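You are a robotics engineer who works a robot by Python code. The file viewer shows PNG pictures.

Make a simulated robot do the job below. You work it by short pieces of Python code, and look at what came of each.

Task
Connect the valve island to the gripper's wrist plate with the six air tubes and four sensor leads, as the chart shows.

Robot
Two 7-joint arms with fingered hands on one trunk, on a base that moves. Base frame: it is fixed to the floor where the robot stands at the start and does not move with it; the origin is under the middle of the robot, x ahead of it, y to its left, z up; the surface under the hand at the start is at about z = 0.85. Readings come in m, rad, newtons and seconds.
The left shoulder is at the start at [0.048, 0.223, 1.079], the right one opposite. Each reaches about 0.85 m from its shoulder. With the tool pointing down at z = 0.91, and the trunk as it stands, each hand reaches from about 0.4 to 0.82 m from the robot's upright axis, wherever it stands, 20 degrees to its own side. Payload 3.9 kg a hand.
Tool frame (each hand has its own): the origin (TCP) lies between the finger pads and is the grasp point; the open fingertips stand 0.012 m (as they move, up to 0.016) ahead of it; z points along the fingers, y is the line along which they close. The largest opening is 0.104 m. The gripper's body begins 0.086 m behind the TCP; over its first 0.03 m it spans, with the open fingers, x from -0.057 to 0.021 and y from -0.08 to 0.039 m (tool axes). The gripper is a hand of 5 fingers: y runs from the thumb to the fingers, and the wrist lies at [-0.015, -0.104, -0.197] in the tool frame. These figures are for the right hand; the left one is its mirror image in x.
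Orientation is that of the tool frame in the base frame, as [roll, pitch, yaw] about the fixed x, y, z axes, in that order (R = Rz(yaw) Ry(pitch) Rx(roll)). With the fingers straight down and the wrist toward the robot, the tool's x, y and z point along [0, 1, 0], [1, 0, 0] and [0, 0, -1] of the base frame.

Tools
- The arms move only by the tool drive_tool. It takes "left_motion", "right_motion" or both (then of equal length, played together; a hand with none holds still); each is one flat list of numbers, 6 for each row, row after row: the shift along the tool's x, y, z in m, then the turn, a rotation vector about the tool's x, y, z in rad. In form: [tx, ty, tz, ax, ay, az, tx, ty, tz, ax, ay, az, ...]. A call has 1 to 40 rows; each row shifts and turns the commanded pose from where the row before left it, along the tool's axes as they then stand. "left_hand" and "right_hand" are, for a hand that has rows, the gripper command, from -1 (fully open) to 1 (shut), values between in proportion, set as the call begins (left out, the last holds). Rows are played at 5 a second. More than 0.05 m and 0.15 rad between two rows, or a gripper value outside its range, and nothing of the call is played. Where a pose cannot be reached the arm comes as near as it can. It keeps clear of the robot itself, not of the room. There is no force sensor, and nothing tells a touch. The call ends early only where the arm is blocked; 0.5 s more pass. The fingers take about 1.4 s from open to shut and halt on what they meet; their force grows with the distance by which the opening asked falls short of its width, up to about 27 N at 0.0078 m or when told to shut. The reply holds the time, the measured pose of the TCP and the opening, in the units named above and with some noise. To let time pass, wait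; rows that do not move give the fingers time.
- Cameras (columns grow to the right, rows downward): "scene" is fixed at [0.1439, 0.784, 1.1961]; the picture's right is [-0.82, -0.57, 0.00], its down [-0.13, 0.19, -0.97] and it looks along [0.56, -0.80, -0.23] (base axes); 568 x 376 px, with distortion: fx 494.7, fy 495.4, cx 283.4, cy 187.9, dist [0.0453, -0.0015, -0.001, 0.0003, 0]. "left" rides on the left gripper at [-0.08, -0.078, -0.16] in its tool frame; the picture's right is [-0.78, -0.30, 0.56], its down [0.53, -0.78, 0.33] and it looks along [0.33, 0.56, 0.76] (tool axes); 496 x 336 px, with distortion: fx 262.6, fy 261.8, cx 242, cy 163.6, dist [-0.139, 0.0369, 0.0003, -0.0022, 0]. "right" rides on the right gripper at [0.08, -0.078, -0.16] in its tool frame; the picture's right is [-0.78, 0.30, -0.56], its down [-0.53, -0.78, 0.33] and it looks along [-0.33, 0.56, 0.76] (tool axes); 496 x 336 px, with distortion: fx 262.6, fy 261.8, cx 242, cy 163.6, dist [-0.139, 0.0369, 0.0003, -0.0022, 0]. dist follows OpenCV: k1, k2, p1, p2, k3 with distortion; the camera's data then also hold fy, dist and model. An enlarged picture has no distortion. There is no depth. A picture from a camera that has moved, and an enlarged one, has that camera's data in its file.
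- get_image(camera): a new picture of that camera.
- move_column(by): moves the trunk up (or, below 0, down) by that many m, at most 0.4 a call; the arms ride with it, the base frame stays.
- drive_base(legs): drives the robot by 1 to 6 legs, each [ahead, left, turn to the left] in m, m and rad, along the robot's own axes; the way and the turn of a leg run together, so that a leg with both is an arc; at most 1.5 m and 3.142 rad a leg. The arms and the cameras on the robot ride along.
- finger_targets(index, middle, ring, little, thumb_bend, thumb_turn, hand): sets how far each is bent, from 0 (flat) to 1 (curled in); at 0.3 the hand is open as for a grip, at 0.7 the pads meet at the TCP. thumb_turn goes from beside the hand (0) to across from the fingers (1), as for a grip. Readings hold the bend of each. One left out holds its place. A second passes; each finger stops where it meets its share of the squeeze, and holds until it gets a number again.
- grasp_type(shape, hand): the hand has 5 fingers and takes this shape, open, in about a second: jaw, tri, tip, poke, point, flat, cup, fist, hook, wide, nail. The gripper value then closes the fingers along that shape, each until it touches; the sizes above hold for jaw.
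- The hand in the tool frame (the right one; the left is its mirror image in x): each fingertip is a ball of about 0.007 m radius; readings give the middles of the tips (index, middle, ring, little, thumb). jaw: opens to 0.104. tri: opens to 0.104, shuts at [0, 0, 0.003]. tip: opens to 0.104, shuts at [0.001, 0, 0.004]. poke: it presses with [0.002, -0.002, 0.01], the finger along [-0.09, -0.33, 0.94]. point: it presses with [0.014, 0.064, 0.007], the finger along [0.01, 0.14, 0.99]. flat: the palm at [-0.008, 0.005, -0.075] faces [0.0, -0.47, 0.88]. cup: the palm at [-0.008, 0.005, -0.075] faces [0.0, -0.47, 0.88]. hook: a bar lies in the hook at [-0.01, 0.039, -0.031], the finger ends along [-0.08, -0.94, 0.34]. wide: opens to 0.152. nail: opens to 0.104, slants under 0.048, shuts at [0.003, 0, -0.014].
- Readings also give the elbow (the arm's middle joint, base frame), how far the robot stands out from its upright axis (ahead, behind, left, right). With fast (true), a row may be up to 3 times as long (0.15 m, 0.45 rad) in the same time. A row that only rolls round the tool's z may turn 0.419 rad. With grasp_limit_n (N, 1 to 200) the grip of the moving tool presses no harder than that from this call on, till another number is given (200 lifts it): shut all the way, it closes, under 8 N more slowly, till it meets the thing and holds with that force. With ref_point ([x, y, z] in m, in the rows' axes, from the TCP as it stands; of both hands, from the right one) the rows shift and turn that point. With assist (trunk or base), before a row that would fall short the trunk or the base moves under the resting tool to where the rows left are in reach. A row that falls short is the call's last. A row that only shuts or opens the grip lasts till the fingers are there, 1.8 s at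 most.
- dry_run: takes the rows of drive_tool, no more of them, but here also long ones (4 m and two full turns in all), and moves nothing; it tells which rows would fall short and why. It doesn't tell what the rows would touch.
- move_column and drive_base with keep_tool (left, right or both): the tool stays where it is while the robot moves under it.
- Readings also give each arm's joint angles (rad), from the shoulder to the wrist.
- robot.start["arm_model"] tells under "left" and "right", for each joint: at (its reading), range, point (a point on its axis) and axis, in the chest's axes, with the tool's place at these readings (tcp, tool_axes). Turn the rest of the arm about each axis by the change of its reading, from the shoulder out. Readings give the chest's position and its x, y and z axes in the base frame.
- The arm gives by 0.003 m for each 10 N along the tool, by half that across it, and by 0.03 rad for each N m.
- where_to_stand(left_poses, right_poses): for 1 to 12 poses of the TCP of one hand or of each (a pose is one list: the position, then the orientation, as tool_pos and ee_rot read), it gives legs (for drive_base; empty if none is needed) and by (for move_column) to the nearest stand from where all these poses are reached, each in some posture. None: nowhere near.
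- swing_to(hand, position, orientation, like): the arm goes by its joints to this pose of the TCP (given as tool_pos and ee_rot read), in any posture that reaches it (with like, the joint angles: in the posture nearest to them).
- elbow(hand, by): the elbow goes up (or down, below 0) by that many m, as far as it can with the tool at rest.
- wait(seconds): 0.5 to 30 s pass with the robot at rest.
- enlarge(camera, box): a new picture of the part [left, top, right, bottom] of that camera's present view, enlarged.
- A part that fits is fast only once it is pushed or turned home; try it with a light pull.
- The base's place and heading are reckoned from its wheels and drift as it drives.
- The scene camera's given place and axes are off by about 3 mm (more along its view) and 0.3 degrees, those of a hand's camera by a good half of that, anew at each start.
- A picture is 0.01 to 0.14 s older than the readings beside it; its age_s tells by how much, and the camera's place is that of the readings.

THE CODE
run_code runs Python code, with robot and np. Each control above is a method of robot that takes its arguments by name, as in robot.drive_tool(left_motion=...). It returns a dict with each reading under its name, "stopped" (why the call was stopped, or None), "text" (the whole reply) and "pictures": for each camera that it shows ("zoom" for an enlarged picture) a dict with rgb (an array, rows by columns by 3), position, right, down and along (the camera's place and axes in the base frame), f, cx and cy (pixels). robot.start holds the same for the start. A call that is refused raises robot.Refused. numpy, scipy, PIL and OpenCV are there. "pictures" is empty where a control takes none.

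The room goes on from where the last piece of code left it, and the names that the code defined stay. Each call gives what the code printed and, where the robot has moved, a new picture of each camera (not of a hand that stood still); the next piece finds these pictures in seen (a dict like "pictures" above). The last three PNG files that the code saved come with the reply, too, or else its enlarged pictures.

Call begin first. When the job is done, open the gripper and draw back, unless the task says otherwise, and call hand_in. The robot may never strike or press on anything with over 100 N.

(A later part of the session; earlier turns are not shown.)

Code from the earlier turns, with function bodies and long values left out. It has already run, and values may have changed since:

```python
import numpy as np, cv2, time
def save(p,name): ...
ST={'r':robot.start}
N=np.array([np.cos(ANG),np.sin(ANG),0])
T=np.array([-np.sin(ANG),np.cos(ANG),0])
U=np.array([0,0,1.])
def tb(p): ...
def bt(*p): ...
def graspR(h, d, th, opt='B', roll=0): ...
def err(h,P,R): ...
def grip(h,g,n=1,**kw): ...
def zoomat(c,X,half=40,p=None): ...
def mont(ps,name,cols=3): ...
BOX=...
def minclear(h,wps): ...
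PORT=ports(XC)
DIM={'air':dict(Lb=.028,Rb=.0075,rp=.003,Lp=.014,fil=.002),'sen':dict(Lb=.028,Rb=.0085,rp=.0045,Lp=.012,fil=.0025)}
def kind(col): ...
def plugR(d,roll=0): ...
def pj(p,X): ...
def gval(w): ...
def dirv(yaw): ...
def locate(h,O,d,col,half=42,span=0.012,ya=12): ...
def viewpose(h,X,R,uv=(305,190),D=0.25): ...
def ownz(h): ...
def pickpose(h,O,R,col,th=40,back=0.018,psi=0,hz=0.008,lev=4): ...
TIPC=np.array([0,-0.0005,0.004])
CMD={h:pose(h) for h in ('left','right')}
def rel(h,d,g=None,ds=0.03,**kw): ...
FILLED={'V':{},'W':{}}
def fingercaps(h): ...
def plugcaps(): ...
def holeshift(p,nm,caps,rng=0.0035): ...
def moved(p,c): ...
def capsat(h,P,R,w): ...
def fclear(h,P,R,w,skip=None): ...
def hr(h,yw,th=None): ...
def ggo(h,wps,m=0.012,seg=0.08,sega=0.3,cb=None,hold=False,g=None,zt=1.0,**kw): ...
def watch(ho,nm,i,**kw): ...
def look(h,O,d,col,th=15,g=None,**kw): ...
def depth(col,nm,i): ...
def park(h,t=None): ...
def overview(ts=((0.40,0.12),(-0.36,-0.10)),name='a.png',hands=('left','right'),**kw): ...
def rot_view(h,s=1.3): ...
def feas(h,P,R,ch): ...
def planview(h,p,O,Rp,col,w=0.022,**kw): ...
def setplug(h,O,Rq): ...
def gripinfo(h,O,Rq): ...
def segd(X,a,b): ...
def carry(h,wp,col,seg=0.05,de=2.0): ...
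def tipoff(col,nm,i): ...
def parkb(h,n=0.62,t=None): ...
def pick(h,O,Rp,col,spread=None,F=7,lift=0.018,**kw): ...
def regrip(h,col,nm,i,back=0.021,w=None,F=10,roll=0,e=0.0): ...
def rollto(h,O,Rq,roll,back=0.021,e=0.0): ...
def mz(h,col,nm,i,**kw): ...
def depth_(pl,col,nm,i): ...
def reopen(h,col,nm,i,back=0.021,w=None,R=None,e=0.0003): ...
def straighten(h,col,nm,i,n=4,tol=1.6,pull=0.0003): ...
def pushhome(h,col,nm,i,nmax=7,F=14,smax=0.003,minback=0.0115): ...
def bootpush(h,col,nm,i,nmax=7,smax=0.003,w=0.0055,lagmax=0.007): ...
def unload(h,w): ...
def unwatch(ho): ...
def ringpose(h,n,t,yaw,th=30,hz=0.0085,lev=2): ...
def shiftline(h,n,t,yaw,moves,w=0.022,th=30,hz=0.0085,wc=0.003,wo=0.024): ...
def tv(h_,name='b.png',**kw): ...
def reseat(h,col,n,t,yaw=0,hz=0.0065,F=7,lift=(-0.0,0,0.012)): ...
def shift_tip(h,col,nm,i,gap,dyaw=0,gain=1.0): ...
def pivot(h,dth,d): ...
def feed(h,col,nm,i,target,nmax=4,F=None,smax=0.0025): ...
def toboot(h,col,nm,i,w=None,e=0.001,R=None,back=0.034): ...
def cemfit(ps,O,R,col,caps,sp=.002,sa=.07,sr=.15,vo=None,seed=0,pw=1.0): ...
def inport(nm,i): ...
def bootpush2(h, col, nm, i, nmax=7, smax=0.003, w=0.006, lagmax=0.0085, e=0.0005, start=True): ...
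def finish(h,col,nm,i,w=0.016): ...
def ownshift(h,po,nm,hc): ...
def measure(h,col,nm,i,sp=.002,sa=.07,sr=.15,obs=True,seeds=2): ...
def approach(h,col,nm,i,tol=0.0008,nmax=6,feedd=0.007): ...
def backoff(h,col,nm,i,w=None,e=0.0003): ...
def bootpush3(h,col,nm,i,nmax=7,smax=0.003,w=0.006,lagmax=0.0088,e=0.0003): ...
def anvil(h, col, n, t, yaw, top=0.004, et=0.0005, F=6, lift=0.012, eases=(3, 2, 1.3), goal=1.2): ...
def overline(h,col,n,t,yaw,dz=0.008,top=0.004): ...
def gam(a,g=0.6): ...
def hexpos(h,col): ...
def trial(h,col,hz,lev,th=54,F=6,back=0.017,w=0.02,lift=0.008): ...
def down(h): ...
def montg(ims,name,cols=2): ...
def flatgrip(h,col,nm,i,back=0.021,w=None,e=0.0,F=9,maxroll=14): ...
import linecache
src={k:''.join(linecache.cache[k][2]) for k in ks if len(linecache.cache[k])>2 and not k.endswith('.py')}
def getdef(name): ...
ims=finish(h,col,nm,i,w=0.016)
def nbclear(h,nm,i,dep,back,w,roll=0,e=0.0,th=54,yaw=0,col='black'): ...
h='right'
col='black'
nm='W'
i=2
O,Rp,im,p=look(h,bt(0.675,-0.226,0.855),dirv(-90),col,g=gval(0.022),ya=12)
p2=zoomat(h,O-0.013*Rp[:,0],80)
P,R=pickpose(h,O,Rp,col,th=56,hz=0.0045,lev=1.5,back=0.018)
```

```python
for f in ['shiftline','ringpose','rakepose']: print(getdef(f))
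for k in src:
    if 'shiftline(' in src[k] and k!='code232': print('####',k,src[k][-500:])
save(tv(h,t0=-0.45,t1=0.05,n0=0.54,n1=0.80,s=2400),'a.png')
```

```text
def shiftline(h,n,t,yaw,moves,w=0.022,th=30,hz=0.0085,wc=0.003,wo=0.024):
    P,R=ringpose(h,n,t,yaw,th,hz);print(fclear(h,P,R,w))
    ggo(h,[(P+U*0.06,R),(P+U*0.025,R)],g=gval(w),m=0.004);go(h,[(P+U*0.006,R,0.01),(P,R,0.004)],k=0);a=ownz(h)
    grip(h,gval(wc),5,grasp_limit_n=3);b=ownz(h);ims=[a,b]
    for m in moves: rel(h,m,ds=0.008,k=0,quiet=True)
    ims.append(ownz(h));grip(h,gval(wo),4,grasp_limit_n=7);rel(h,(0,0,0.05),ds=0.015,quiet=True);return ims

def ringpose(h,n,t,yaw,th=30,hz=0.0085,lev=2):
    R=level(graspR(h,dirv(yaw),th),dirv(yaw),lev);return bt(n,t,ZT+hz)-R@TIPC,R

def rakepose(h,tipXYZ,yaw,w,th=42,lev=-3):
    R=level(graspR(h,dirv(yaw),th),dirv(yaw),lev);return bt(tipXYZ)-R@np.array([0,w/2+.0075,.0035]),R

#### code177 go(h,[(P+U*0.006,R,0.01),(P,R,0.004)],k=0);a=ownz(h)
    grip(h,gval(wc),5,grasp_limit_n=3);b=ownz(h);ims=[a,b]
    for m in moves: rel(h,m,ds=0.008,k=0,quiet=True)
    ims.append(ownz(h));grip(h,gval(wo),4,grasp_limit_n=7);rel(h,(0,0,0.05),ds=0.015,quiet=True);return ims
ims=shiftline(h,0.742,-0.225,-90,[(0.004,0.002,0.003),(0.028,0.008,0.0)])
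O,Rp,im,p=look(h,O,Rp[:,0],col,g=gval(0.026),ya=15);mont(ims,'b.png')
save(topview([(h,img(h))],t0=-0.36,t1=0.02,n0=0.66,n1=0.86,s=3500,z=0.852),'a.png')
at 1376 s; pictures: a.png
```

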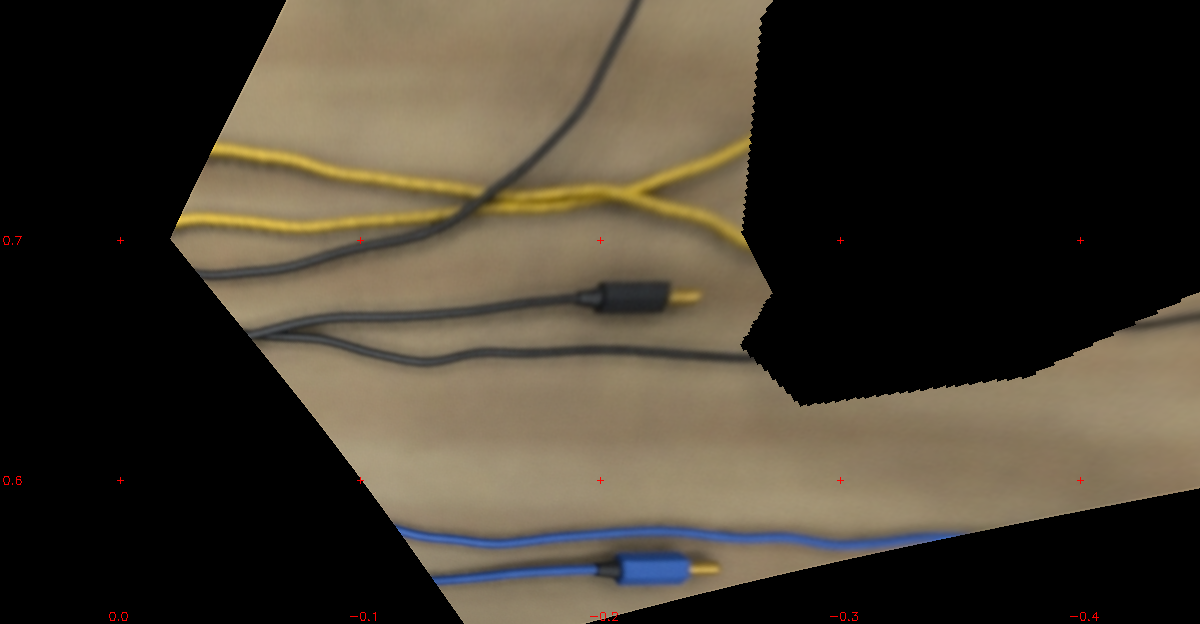

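```python
ims=shiftline(h,0.651,-0.275,-90,[(-0.006,0,0.003),(-0.028,0.0,0.0),(0.0,0.05,0.0)],w=0.017,wo=0.02)
O,Rp,im,p=look(h,O,Rp[:,0],col,g=gval(0.022),ya=15);mont(ims,'b.png')
p2=zoomat(h,O-0.013*Rp[:,0],80)
mont([im,planview(h,p2,O,Rp,col,w=0.021,th=56,hz=0.0045,lev=1.5)],'a.png')
```

```text
[('W4b', (113.1, 3)), ('W8b', (122.2, 14))]
right at [ 0.6517 -0.2725  0.8617] err mm [-0.3 -0.5 -0.7] deg [ 0.2  0.2 -0.2] w 0.0171
O [ 0.675  -0.2284  0.855 ] yaw -89.3 pitch 0.0 roll 0 [125] 124 0.03 moved 1.1
at 1388 s; pictures: scene, b.png, a.png
```

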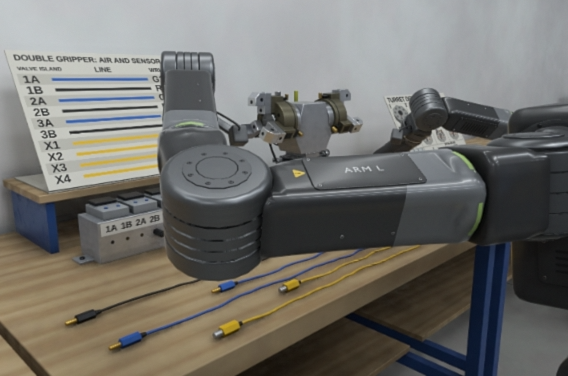

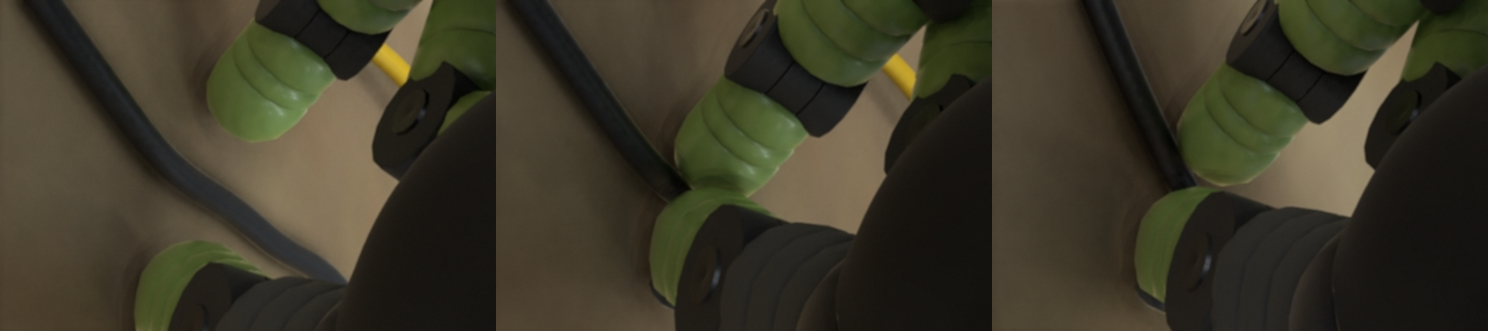

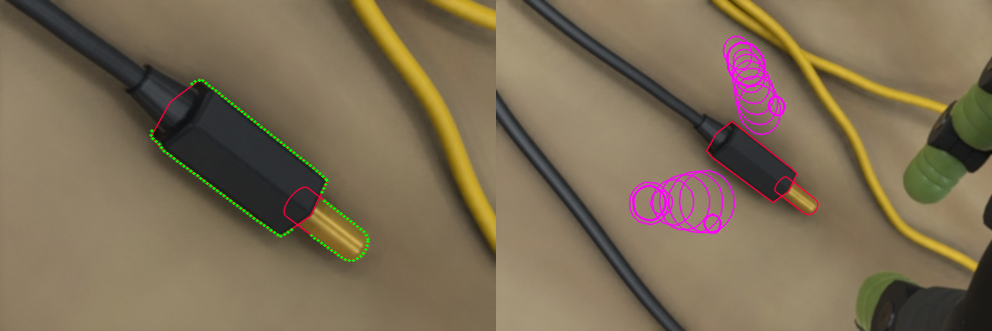

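```python
s=pick(h,O,Rp,col,w=0.021,back=0.018,hz=0.0045,lev=1.5,th=56,lift=0.012,F=6)
save(gam(rot_view(h),0.8),'b.png')
```

```text
clear [('W1b', (87.5, 3)), ('W4b', (88.5, 3))] cam [ 0.5944 -0.0294  0.8778]
right at [ 0.675  -0.2057  0.858 ] err mm [ 0.2 -1.4 -2.3] deg [ 0.   0.1 -0. ] w 0.0205
[ 0.6918 -0.2087  0.8563] [ 0.6571 -0.2097  0.8576] [1.602, 0.501, -1.78, 1.791, 0.461, -1.944, 0.887]
open: e 1.8 flat -20 pitch -3 yaw -2
closed: e 2.2 flat -19 pitch -4 yaw -4
hold 0.0249
lifted: e 3.0 flat 27 pitch -2 yaw -3
at 1395 s; pictures: scene, right, a.png, b.png
```

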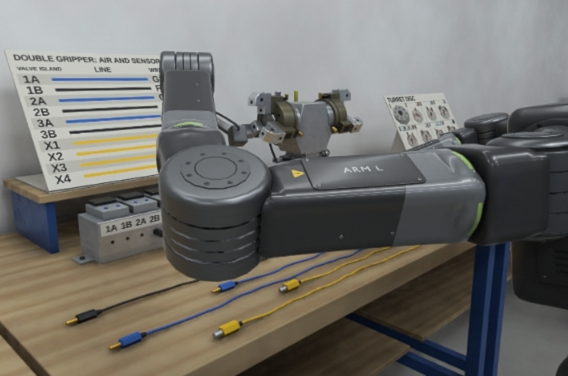

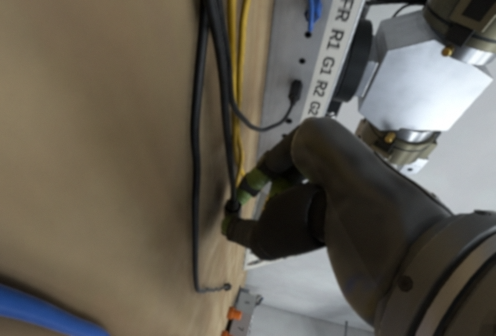

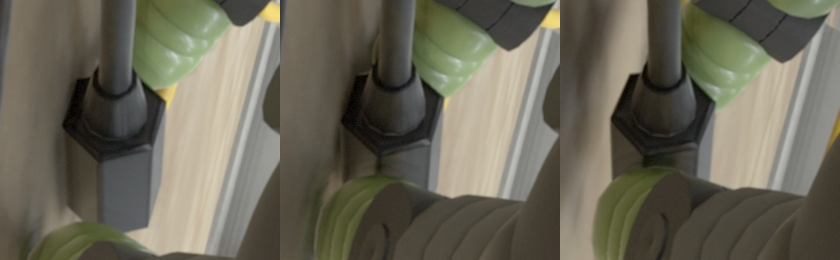

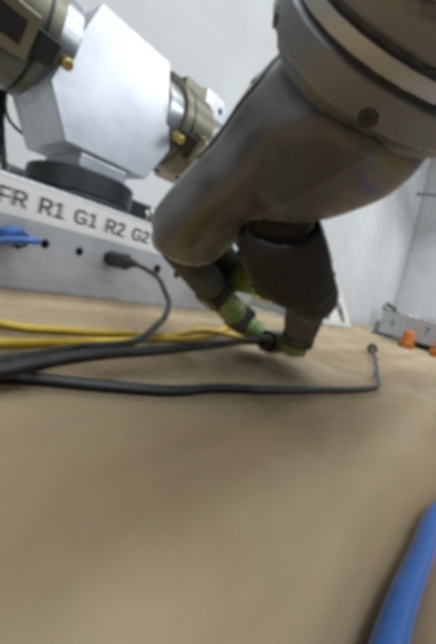

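```python
carry(h,[(bt(0.688,-0.195,0.886),hr(h,-78)),(bt(0.735,-0.165,0.893),hr(h,-45)),(bt(0.778,-0.150,0.892),hr(h,-8))],col,seg=0.04,de=1.8)
save(gam(rot_view(h),0.8),'b.png')
```

```text
[ 0.688 -0.195  0.886] e 3.1 flat 27 pitch -2 yaw -3 q6 -1.805
[ 0.704 -0.185  0.888] e 3.1 flat 29 pitch -1 yaw -3 q6 -1.621
[ 0.719 -0.175  0.891] e 3.1 flat 28 pitch -1 yaw -3 q6 -1.405
[ 0.735 -0.165  0.893] e 3.3 flat 26 pitch -2 yaw -3 q6 -1.169
[ 0.749 -0.16   0.893] e 3.2 flat 26 pitch -2 yaw -3 q6 -0.871
[ 0.764 -0.155  0.892] e 3.4 flat 27 pitch -2 yaw -2 q6 -0.716
[ 0.778 -0.15   0.892] e 3.4 flat 29 pitch -1 yaw -3 q6 -0.579
at 1406 s; pictures: scene, right, c.png, b.png
```

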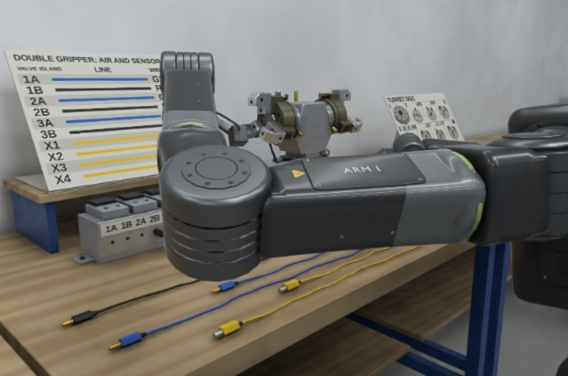

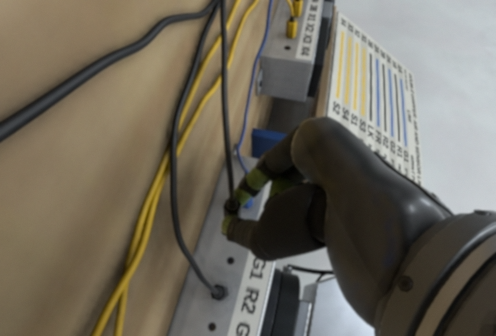

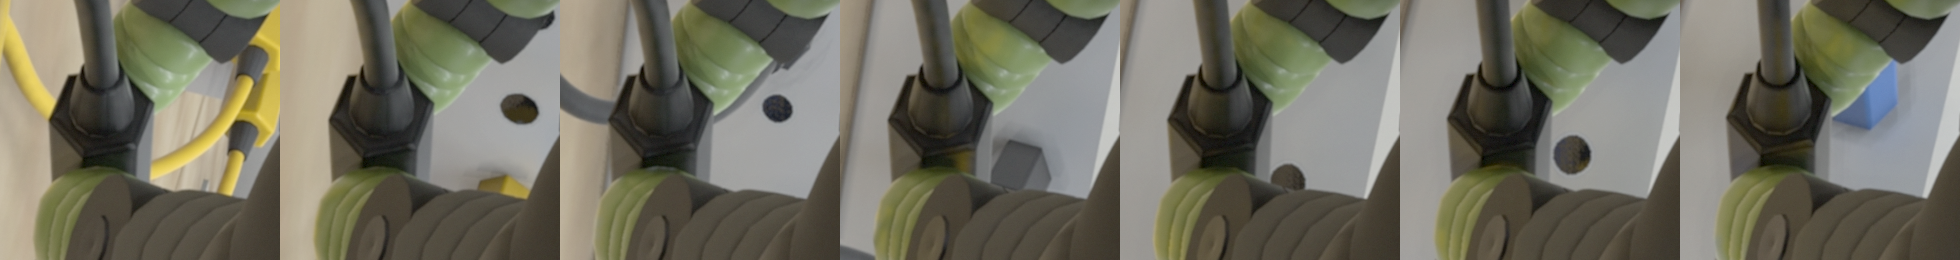

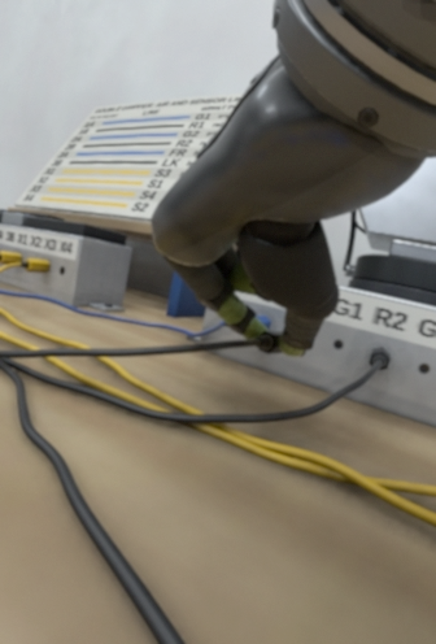

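```python
carry(h,[(bt(0.793,-0.1475,0.8925),hr(h,0))],col,seg=0.05)
watch('left',nm,i)
O,Rq,ims=measure(h,col,nm,i);gripinfo(h,O,Rq);montg(ims,'b.png')
ims=approach(h,col,nm,i,tol=0.0006,feedd=0.009)
if depth(col,nm,i)>0.004:
    inport(nm,i);ims=ims[2:]+feed(h,col,nm,i,0.0102,nmax=3)
montg(ims,'a.png')
```

```text
[ 0.793 -0.147  0.893] e 3.5 flat 28 pitch -1 yaw -3 q6 -0.543
own holes [-0.8  3.3][3] | obs holes [-0.2 -0.7] [2, 3, 5, 6, 7]
O [ 0.8138 -0.1459  0.8854] yaw -4.3 pitch 0.1 roll 5 tip-hole mm [-18.    0.4  -1.3] good [122, 138] [143, 146] [-0.  -0.1 -0.   0. ] score [112, 112] spread 0.0
tips in plug [-16.7   7.5   2.6] [-15.7 -15.    5.5] w 0.0045
grip: e 3.4 mm, off-flats 17 deg, back 18.3/17.2, sep 22.7
yaw -4.5 pitch 0.0 roll 6 tip-hole mm [-17.9   0.3  -1.4] good [121, 133] [142, 147] [-0. -0. -0.  0.] score [112] | [-16.9   7.5   2.6] [-15.7 -15.    5.6] w 0.0045 
yaw -0.6 pitch 0.1 roll 5 tip-hole mm [-2.7 -0.3  0.1] good [129, 120] [146, 122] [ 0.1  0.   0.1 -0.1] score [107] | [-16.7   8.2   2.7] [-15.5 -14.3   5.6] w 0.0046 
yaw 1.2 pitch 8.8 roll 1 tip-hole mm [3.9 0.6 0.2] good [140, 98] [147, 110] [-0.1 -0.1 -0.1  0.1] score [94] | [-15.5   5.6   8. ] [-12.9 -12.3   9.6] w 0.0062 
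depth 4.1
yaw 2.1 pitch 10.7 roll -21 tip-hole mm [3.2 0.  0.2] good [62, 95] [161, 138] [ 0.   0.3  0.8 -0.1] score [44, 36] | [-9.9  4.2  8.7] [-8.9 -6.7 10.9] w 0.0032 
>> depth 3.4 lag 0.4 hold 11.2 e 10.7 back 10.8
SLIP?
at 1417 s; pictures: scene, right, left, c.png, b.png, a.png
```

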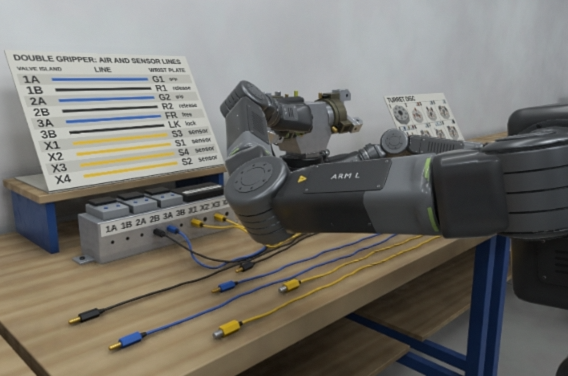

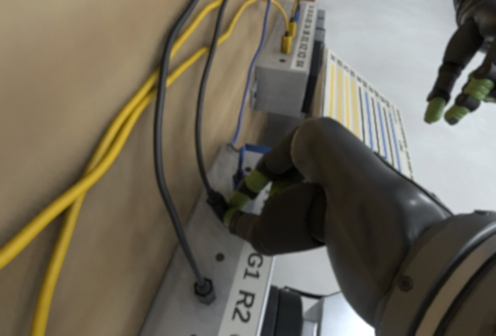

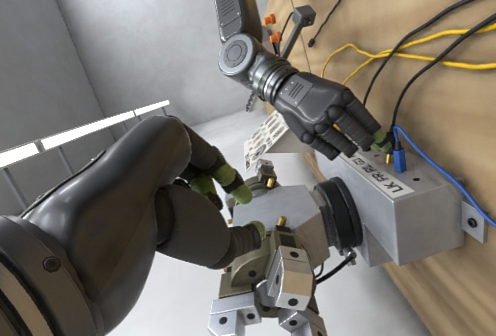

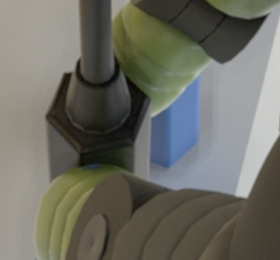

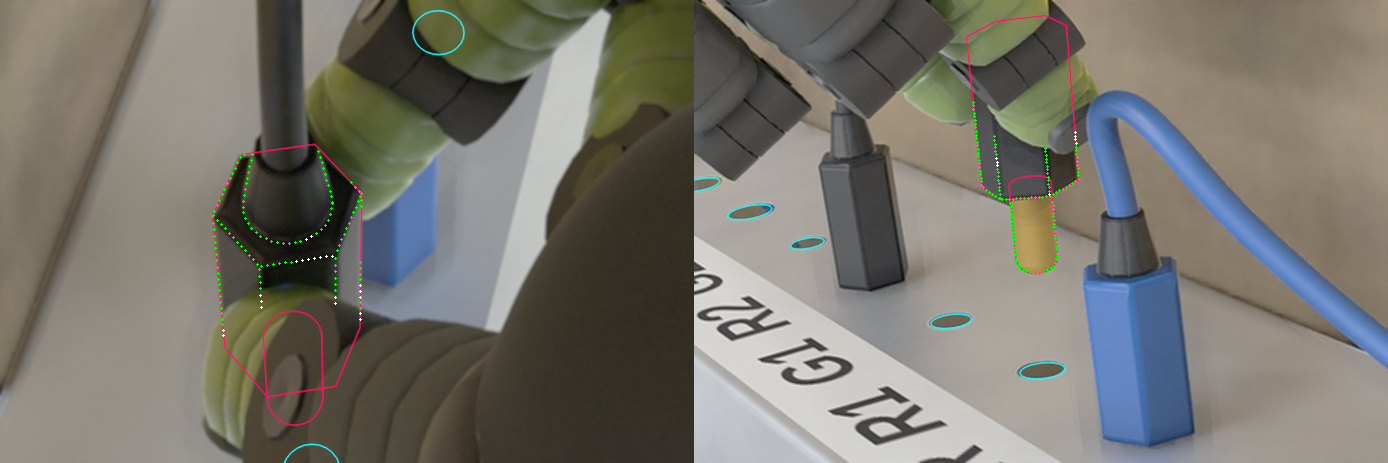

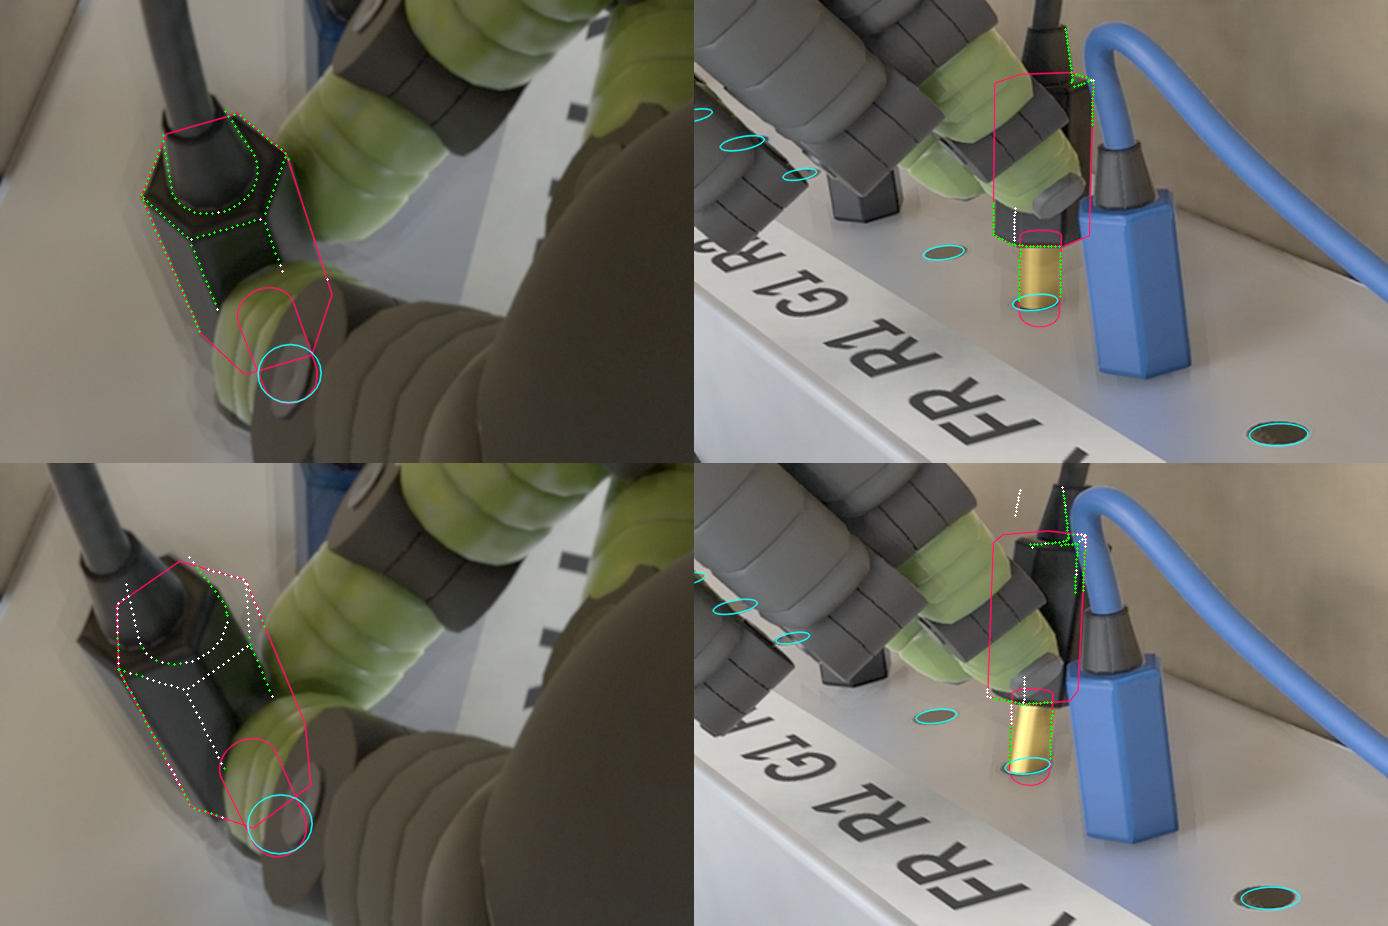

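```python
O,Rq,_=ST['plug'];inport(None,0)
grip(h,gval(0.019),5,grasp_limit_n=5)
X=PORT[nm][i];d=bt(np.cos(0.3),0.03,np.sin(0.3));d/=np.linalg.norm(d);O=X+N*0.002-d*0.0157;Rq=plugR(d,np.radians(-20))
setplug(h,O,Rq);O,Rq,ims=mz(h,col,nm,i,sp=.003,sa=.1,sr=.4,seeds=2);montg(ims,'a.png')
```

```text
yaw -5.3 pitch 9.4 roll 11 tip-hole mm [1.9 9.5 2.4] good [21, 36] [181, 110] [ 0.1 -0.   0.1 -0. ] score [13, 13] | [-6.7  1.7  7.9] [ -2.5 -30.9   7.6] w 0.0186
at 1419 s; pictures: scene, right, a.png
```

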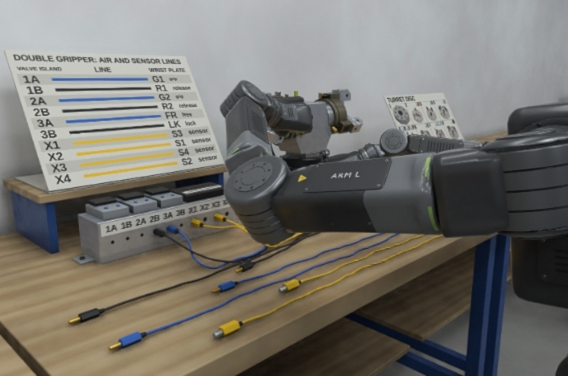

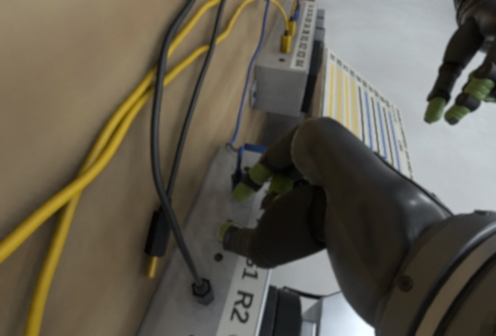

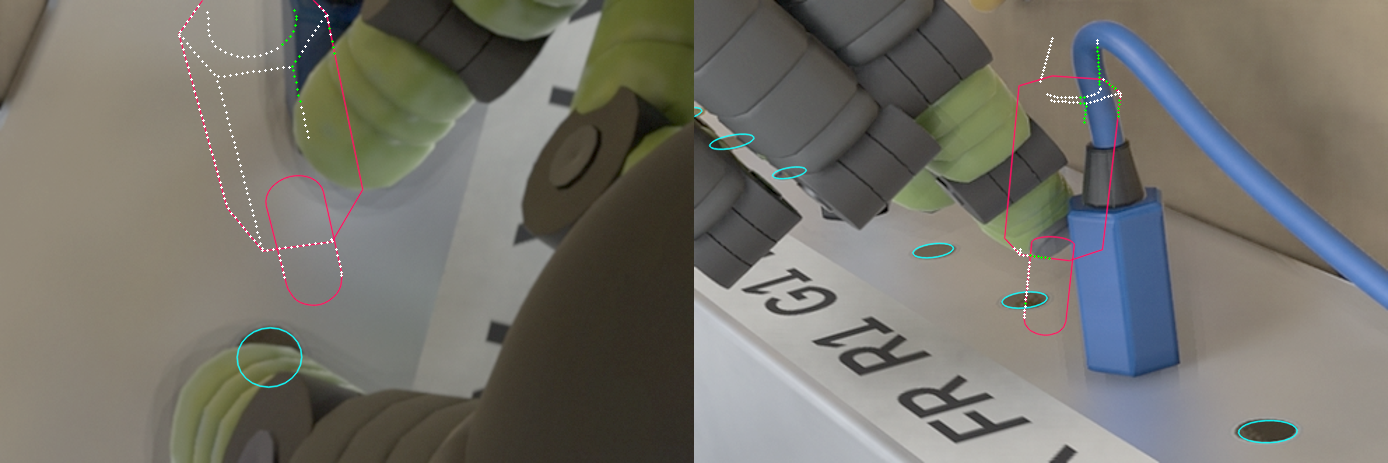

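```python
rel(h,(-0.025,0,0.02),ds=0.008,k=0,quiet=True);rel(h,(-0.02,0,0.04),quiet=True)
unwatch('left')
w=viewpose(h,bt(0.765,-0.18,0.855),graspR(h,dirv(-50),15));ggo(h,[w],m=0.005)
save(tv(h,t0=-0.32,t1=0.02,n0=0.64,n1=0.86,s=3500),'a.png')
```

```text
at 1434 s; pictures: scene, right, left, a.png
```

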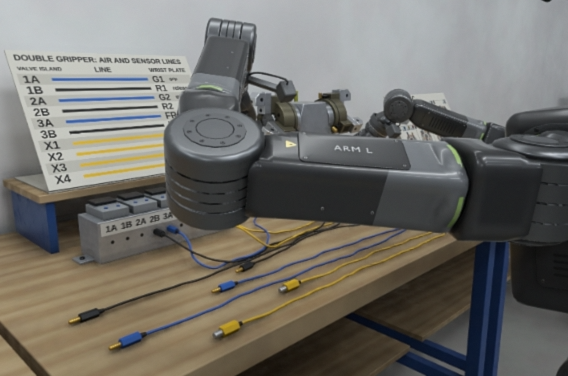

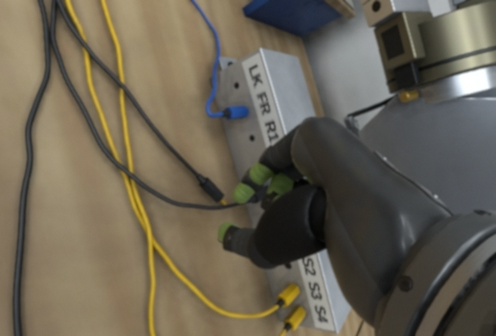

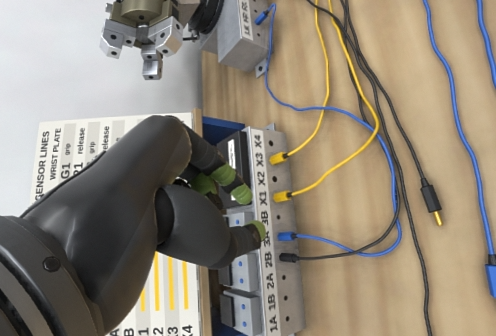

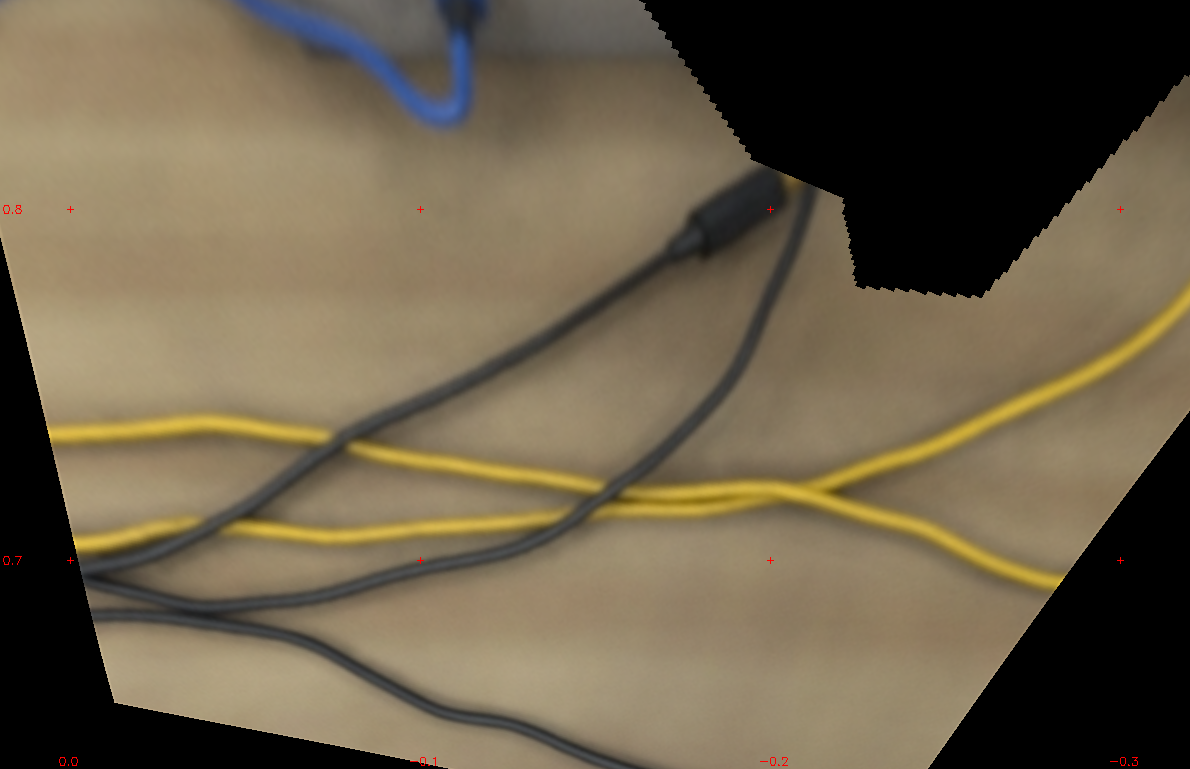

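```python
src={k:''.join(linecache.cache[k][2]) for k in list(linecache.cache) if len(linecache.cache[k])>2 and k.startswith('code')}
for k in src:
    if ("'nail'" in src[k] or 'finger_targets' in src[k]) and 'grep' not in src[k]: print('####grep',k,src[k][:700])
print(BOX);print(getdef('_hexpos') or getdef('hexpos'))
```

```text
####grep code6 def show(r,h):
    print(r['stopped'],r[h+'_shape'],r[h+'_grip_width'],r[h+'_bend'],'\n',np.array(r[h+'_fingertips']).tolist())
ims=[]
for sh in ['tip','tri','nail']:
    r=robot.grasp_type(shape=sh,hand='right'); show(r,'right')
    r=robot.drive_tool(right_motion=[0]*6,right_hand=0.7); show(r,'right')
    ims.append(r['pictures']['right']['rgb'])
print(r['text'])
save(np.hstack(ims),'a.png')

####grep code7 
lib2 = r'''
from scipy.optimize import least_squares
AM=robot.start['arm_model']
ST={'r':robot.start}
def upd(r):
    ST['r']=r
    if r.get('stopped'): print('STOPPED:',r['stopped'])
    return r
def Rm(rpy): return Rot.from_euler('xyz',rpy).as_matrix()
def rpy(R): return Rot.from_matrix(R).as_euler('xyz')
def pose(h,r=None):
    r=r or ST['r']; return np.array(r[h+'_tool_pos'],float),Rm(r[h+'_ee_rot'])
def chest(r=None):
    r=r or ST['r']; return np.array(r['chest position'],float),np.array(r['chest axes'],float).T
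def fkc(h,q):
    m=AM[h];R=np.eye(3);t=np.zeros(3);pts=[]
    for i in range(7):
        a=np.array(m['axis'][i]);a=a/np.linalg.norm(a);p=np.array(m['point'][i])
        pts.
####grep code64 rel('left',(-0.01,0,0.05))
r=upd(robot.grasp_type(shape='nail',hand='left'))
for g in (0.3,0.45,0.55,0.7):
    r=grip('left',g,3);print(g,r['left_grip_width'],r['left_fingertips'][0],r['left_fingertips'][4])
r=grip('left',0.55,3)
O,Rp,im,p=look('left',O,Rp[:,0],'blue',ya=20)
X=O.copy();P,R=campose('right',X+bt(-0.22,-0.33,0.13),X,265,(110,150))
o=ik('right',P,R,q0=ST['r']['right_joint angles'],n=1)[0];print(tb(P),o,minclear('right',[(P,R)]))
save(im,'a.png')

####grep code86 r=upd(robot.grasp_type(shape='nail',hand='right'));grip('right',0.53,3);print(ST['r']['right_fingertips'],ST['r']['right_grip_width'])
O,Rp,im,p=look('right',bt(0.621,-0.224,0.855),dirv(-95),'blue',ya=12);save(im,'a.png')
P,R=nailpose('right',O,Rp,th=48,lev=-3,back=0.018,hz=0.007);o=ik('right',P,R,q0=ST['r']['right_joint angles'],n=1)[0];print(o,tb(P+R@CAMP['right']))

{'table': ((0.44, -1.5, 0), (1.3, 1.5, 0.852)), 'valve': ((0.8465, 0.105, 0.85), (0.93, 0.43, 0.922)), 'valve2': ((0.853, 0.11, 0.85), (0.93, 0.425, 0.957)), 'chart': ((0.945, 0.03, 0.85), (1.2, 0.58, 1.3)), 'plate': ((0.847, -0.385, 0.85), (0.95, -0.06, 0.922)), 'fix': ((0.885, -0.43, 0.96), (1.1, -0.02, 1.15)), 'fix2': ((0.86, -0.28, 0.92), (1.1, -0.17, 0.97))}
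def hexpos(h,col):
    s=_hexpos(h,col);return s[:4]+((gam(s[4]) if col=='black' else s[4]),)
at 1434 s; pictures: none, as the robot has not moved
```

```python
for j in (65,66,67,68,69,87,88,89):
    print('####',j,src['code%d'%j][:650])
O,Rp,im,p=locate(h,bt(0.807,-0.2,0.855),dirv(-54),col,ya=15);save(im,'a.png')
for th in (56,45,35):
  for psi in (0,15):
    P,R=pickpose(h,O,Rp,col,th=th,hz=0.0045,lev=1.5,back=0.018,psi=psi);print(th,psi,fclear(h,P,R,0.021))
```

```text
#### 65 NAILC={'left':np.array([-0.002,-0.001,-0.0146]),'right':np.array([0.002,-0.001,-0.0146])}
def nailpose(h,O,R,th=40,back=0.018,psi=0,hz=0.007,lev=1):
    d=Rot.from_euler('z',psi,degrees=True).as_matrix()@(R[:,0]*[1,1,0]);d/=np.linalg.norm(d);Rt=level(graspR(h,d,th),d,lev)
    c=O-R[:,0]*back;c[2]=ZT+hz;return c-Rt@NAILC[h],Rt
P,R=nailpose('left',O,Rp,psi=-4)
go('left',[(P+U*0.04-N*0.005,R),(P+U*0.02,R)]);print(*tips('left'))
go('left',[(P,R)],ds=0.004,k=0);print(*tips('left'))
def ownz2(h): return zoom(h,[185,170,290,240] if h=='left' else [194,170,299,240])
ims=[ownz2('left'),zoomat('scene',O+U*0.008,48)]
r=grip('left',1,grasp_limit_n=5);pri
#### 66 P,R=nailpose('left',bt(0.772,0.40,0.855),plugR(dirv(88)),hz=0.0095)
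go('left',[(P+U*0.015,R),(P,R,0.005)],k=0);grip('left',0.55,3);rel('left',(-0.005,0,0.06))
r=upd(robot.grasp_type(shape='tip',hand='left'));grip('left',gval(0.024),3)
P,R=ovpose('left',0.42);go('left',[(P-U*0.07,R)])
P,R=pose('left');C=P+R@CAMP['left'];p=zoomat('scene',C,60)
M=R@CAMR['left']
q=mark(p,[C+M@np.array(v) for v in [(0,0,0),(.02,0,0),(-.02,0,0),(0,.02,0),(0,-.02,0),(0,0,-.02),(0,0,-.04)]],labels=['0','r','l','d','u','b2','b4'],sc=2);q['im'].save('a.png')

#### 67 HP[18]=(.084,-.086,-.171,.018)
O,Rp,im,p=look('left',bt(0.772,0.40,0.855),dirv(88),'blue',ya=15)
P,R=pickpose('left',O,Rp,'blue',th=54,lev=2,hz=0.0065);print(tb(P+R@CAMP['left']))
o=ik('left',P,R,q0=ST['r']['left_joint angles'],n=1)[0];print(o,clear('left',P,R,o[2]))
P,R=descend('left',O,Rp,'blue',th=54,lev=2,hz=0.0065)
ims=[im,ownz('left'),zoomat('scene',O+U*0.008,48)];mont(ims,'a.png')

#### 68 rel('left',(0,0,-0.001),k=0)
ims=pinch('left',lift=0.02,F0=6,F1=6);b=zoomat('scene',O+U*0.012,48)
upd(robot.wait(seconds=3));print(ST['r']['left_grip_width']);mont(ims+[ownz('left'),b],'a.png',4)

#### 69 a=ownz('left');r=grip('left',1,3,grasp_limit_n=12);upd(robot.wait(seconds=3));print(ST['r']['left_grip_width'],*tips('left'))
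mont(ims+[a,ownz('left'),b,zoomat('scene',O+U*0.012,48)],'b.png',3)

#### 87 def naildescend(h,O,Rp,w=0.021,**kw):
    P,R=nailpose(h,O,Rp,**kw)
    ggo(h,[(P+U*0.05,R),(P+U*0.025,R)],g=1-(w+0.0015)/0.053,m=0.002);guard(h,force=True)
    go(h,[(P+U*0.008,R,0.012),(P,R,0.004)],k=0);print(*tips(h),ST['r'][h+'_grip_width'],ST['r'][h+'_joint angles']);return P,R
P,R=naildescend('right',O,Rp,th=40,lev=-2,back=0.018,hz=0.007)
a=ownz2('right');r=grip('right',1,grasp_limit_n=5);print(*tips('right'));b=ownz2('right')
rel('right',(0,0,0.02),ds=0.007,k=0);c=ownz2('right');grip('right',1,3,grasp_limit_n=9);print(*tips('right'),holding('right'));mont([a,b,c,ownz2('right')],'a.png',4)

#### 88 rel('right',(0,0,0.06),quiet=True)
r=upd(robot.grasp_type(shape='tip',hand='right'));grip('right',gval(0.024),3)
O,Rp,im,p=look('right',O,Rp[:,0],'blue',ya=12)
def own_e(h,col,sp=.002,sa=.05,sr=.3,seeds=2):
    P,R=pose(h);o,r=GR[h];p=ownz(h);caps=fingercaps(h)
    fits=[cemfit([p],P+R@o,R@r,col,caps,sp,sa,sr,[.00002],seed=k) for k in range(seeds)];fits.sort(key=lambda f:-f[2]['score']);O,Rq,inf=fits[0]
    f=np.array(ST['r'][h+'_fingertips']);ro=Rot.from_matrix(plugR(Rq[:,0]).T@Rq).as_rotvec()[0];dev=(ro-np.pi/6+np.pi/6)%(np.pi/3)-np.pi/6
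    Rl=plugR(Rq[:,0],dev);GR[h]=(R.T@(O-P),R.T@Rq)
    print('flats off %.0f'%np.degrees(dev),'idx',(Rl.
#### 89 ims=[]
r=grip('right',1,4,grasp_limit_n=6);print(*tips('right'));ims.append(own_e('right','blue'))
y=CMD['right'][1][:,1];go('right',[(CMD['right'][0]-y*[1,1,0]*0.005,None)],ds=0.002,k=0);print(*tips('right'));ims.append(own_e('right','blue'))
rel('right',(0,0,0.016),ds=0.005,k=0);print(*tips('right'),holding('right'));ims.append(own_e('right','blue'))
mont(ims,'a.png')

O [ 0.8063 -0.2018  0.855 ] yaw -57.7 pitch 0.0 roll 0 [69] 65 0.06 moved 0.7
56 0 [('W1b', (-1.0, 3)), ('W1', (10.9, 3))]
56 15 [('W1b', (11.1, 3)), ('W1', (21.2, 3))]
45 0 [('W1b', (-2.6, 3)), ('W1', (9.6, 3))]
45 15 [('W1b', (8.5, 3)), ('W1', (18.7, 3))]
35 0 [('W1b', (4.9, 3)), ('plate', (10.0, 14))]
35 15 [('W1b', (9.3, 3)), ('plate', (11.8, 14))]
at 1434 s; pictures: a.png
```

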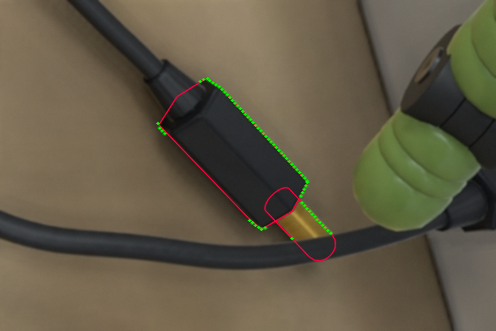

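```python
ims=shiftline(h,0.768,-0.139,-59,[(0,0.003,0.004),(-0.004,0.045,0.0)],w=0.02,wo=0.022,wc=0.0,th=30)
O,Rp,im,p=look(h,bt(0.80,-0.157,0.855),dirv(-52),col,g=gval(0.022),ya=20,span=0.018);mont(ims+[im],'b.png',4)
save(tv(h,t0=-0.30,t1=0.04,n0=0.64,n1=0.90,s=3000),'a.png')
```

```text
[('W1b', (5.9, 10)), ('W1', (20.5, 12))]
right at [ 0.7669 -0.1371  0.8626] err mm [ 0.4 -0.  -1.6] deg [-0.1  0.1 -0.2] w 0.0189
Traceback (most recent call last):
  File "code260", line 1, in <module>
    ims=shiftline(h,0.768,-0.139,-59,[(0,0.003,0.004),(-0.004,0.045,0.0)],w=0.02,wo=0.022,wc=0.0,th=30)
  File "code177", line 6, in shiftline
    grip(h,gval(wc),5,grasp_limit_n=3);b=ownz(h);ims=[a,b]
    ~~~~^^^^^^^^^^^^^^^^^^^^^^^^^^^^^^
Refused: 1.0096153846153846 is not a number from -1 to 1
at 1439 s; pictures: scene, right, 3207_zoom.png
```

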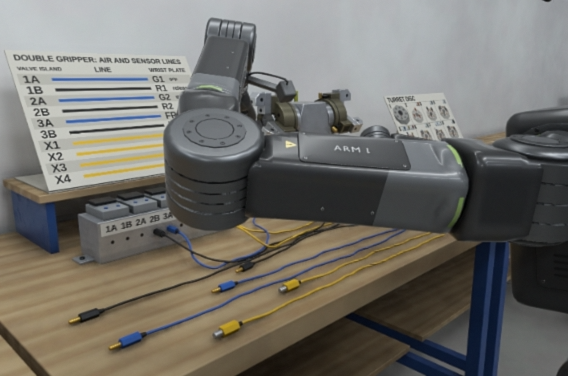

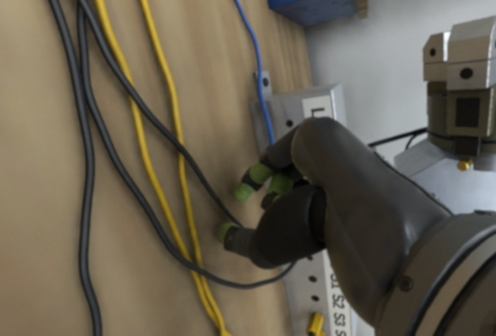

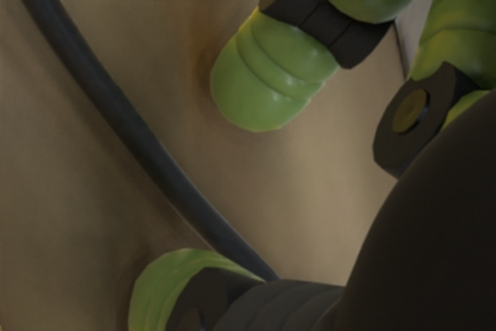

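```python
grip(h,gval(0.0015),5,grasp_limit_n=3);ims=[ownz(h)]
for m in [(-0.003,0.003,0.003),(-0.016,0.04,0.0)]:
    print(fclear(h,CMD[h][0]+bt(m),CMD[h][1],0.004));rel(h,m,ds=0.008,k=0,quiet=True)
ims.append(ownz(h));grip(h,gval(0.02),4,grasp_limit_n=7);rel(h,(-0.01,0,0.05),ds=0.015,quiet=True)
w=viewpose(h,bt(0.775,-0.15,0.855),graspR(h,dirv(-50),15));ggo(h,[w],m=0.005);mont(ims,'b.png')
save(tv(h,t0=-0.30,t1=0.04,n0=0.64,n1=0.90,s=3000),'a.png')
```

```text
[('W1b', (9.6, 10)), ('W1', (24.2, 12))]
[('W1b', (32.1, 14)), ('W1', (40.7, 14))]
at 1448 s; pictures: scene, right, b.png, a.png
```

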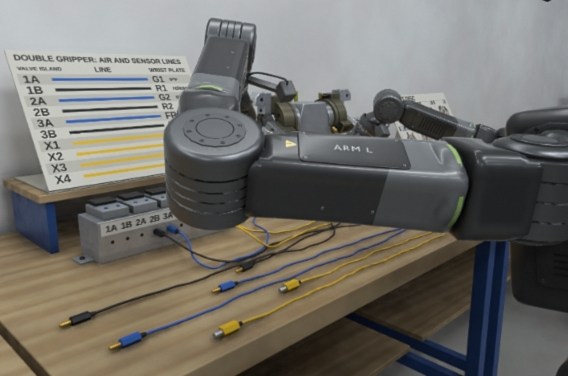

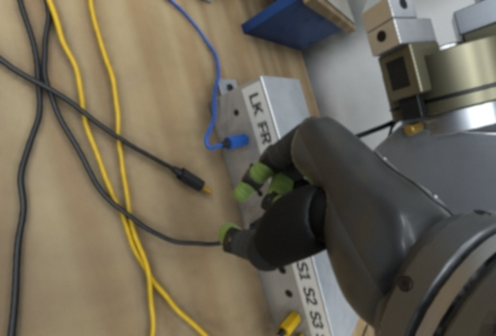

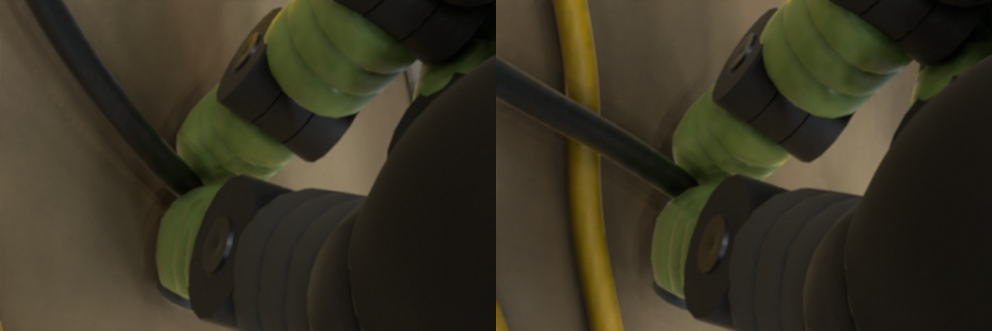

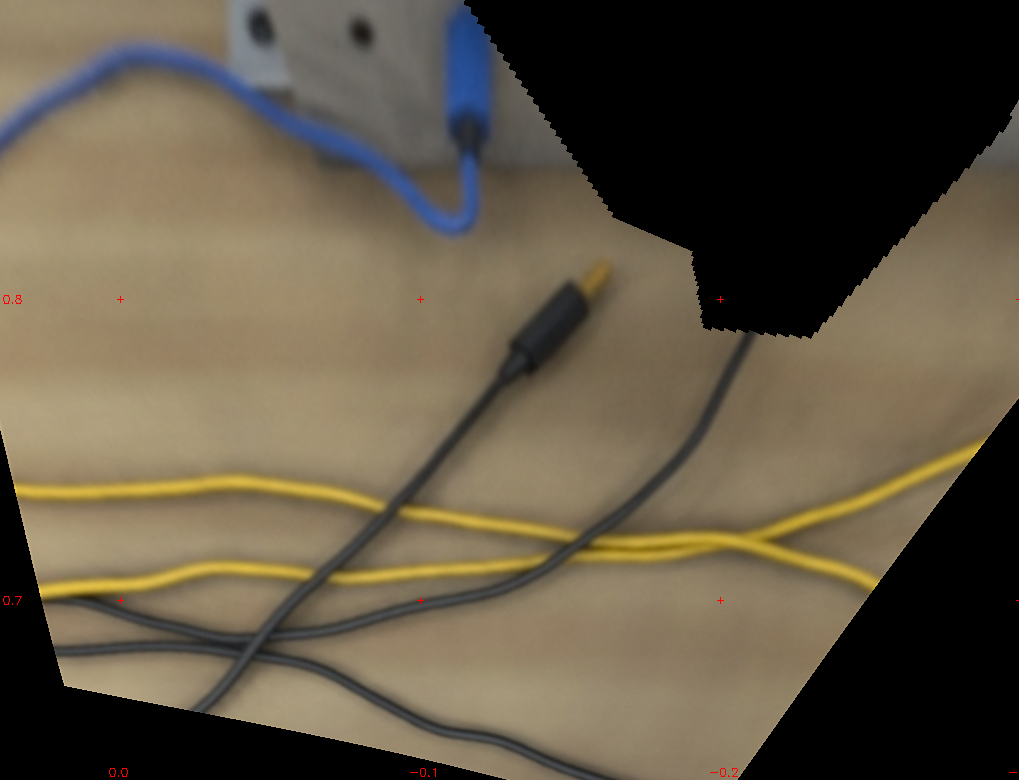

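```python
O,Rp,im,p=look(h,bt(0.799,-0.152,0.855),dirv(-42),col,g=gval(0.022),ya=12)
C0=bt(0.847,-0.06,0.922)
p=zoomat(h,bt(0.847,-0.08,0.905),60);hs=holeshift(p,'W',fingercaps(h)+plugcaps());print(hs)
p=moved(p,hs[0]) if hs else p
q=p['rgb'].copy()
for X in (C0,C0+N*0.03,C0-T*0.03,C0-U*0.03,PORT['W'][0]):
    u=pj(p,X[None])[0];cv2.circle(q,(int(u[0]),int(u[1])),3,(255,0,0),1);print(tb(X),u.round(1))
PC=p;save(cv2.resize(q,None,fx=2,fy=2,interpolation=cv2.INTER_CUBIC),'a.png');save(im,'b.png');print(tb(PORT['W'][0]))
```

```text
O [ 0.7999 -0.1536  0.855 ] yaw -43.3 pitch 0.0 roll 0 [90] 85 0.02 moved 0.7
(array([0.0018, 0.0025]), [0])
[ 0.847 -0.06   0.922] [290.6  77.4]
[ 0.877 -0.06   0.922] [359.1  94.4]
[ 0.847 -0.09   0.922] [315.1 196.9]
[ 0.847 -0.06   0.892] [201.9 121.1]
[ 0.8473 -0.0875  0.8868] [208.4 228.6]
[ 0.8473 -0.0875  0.8868]
at 1449 s; pictures: scene, right, a.png, b.png
```

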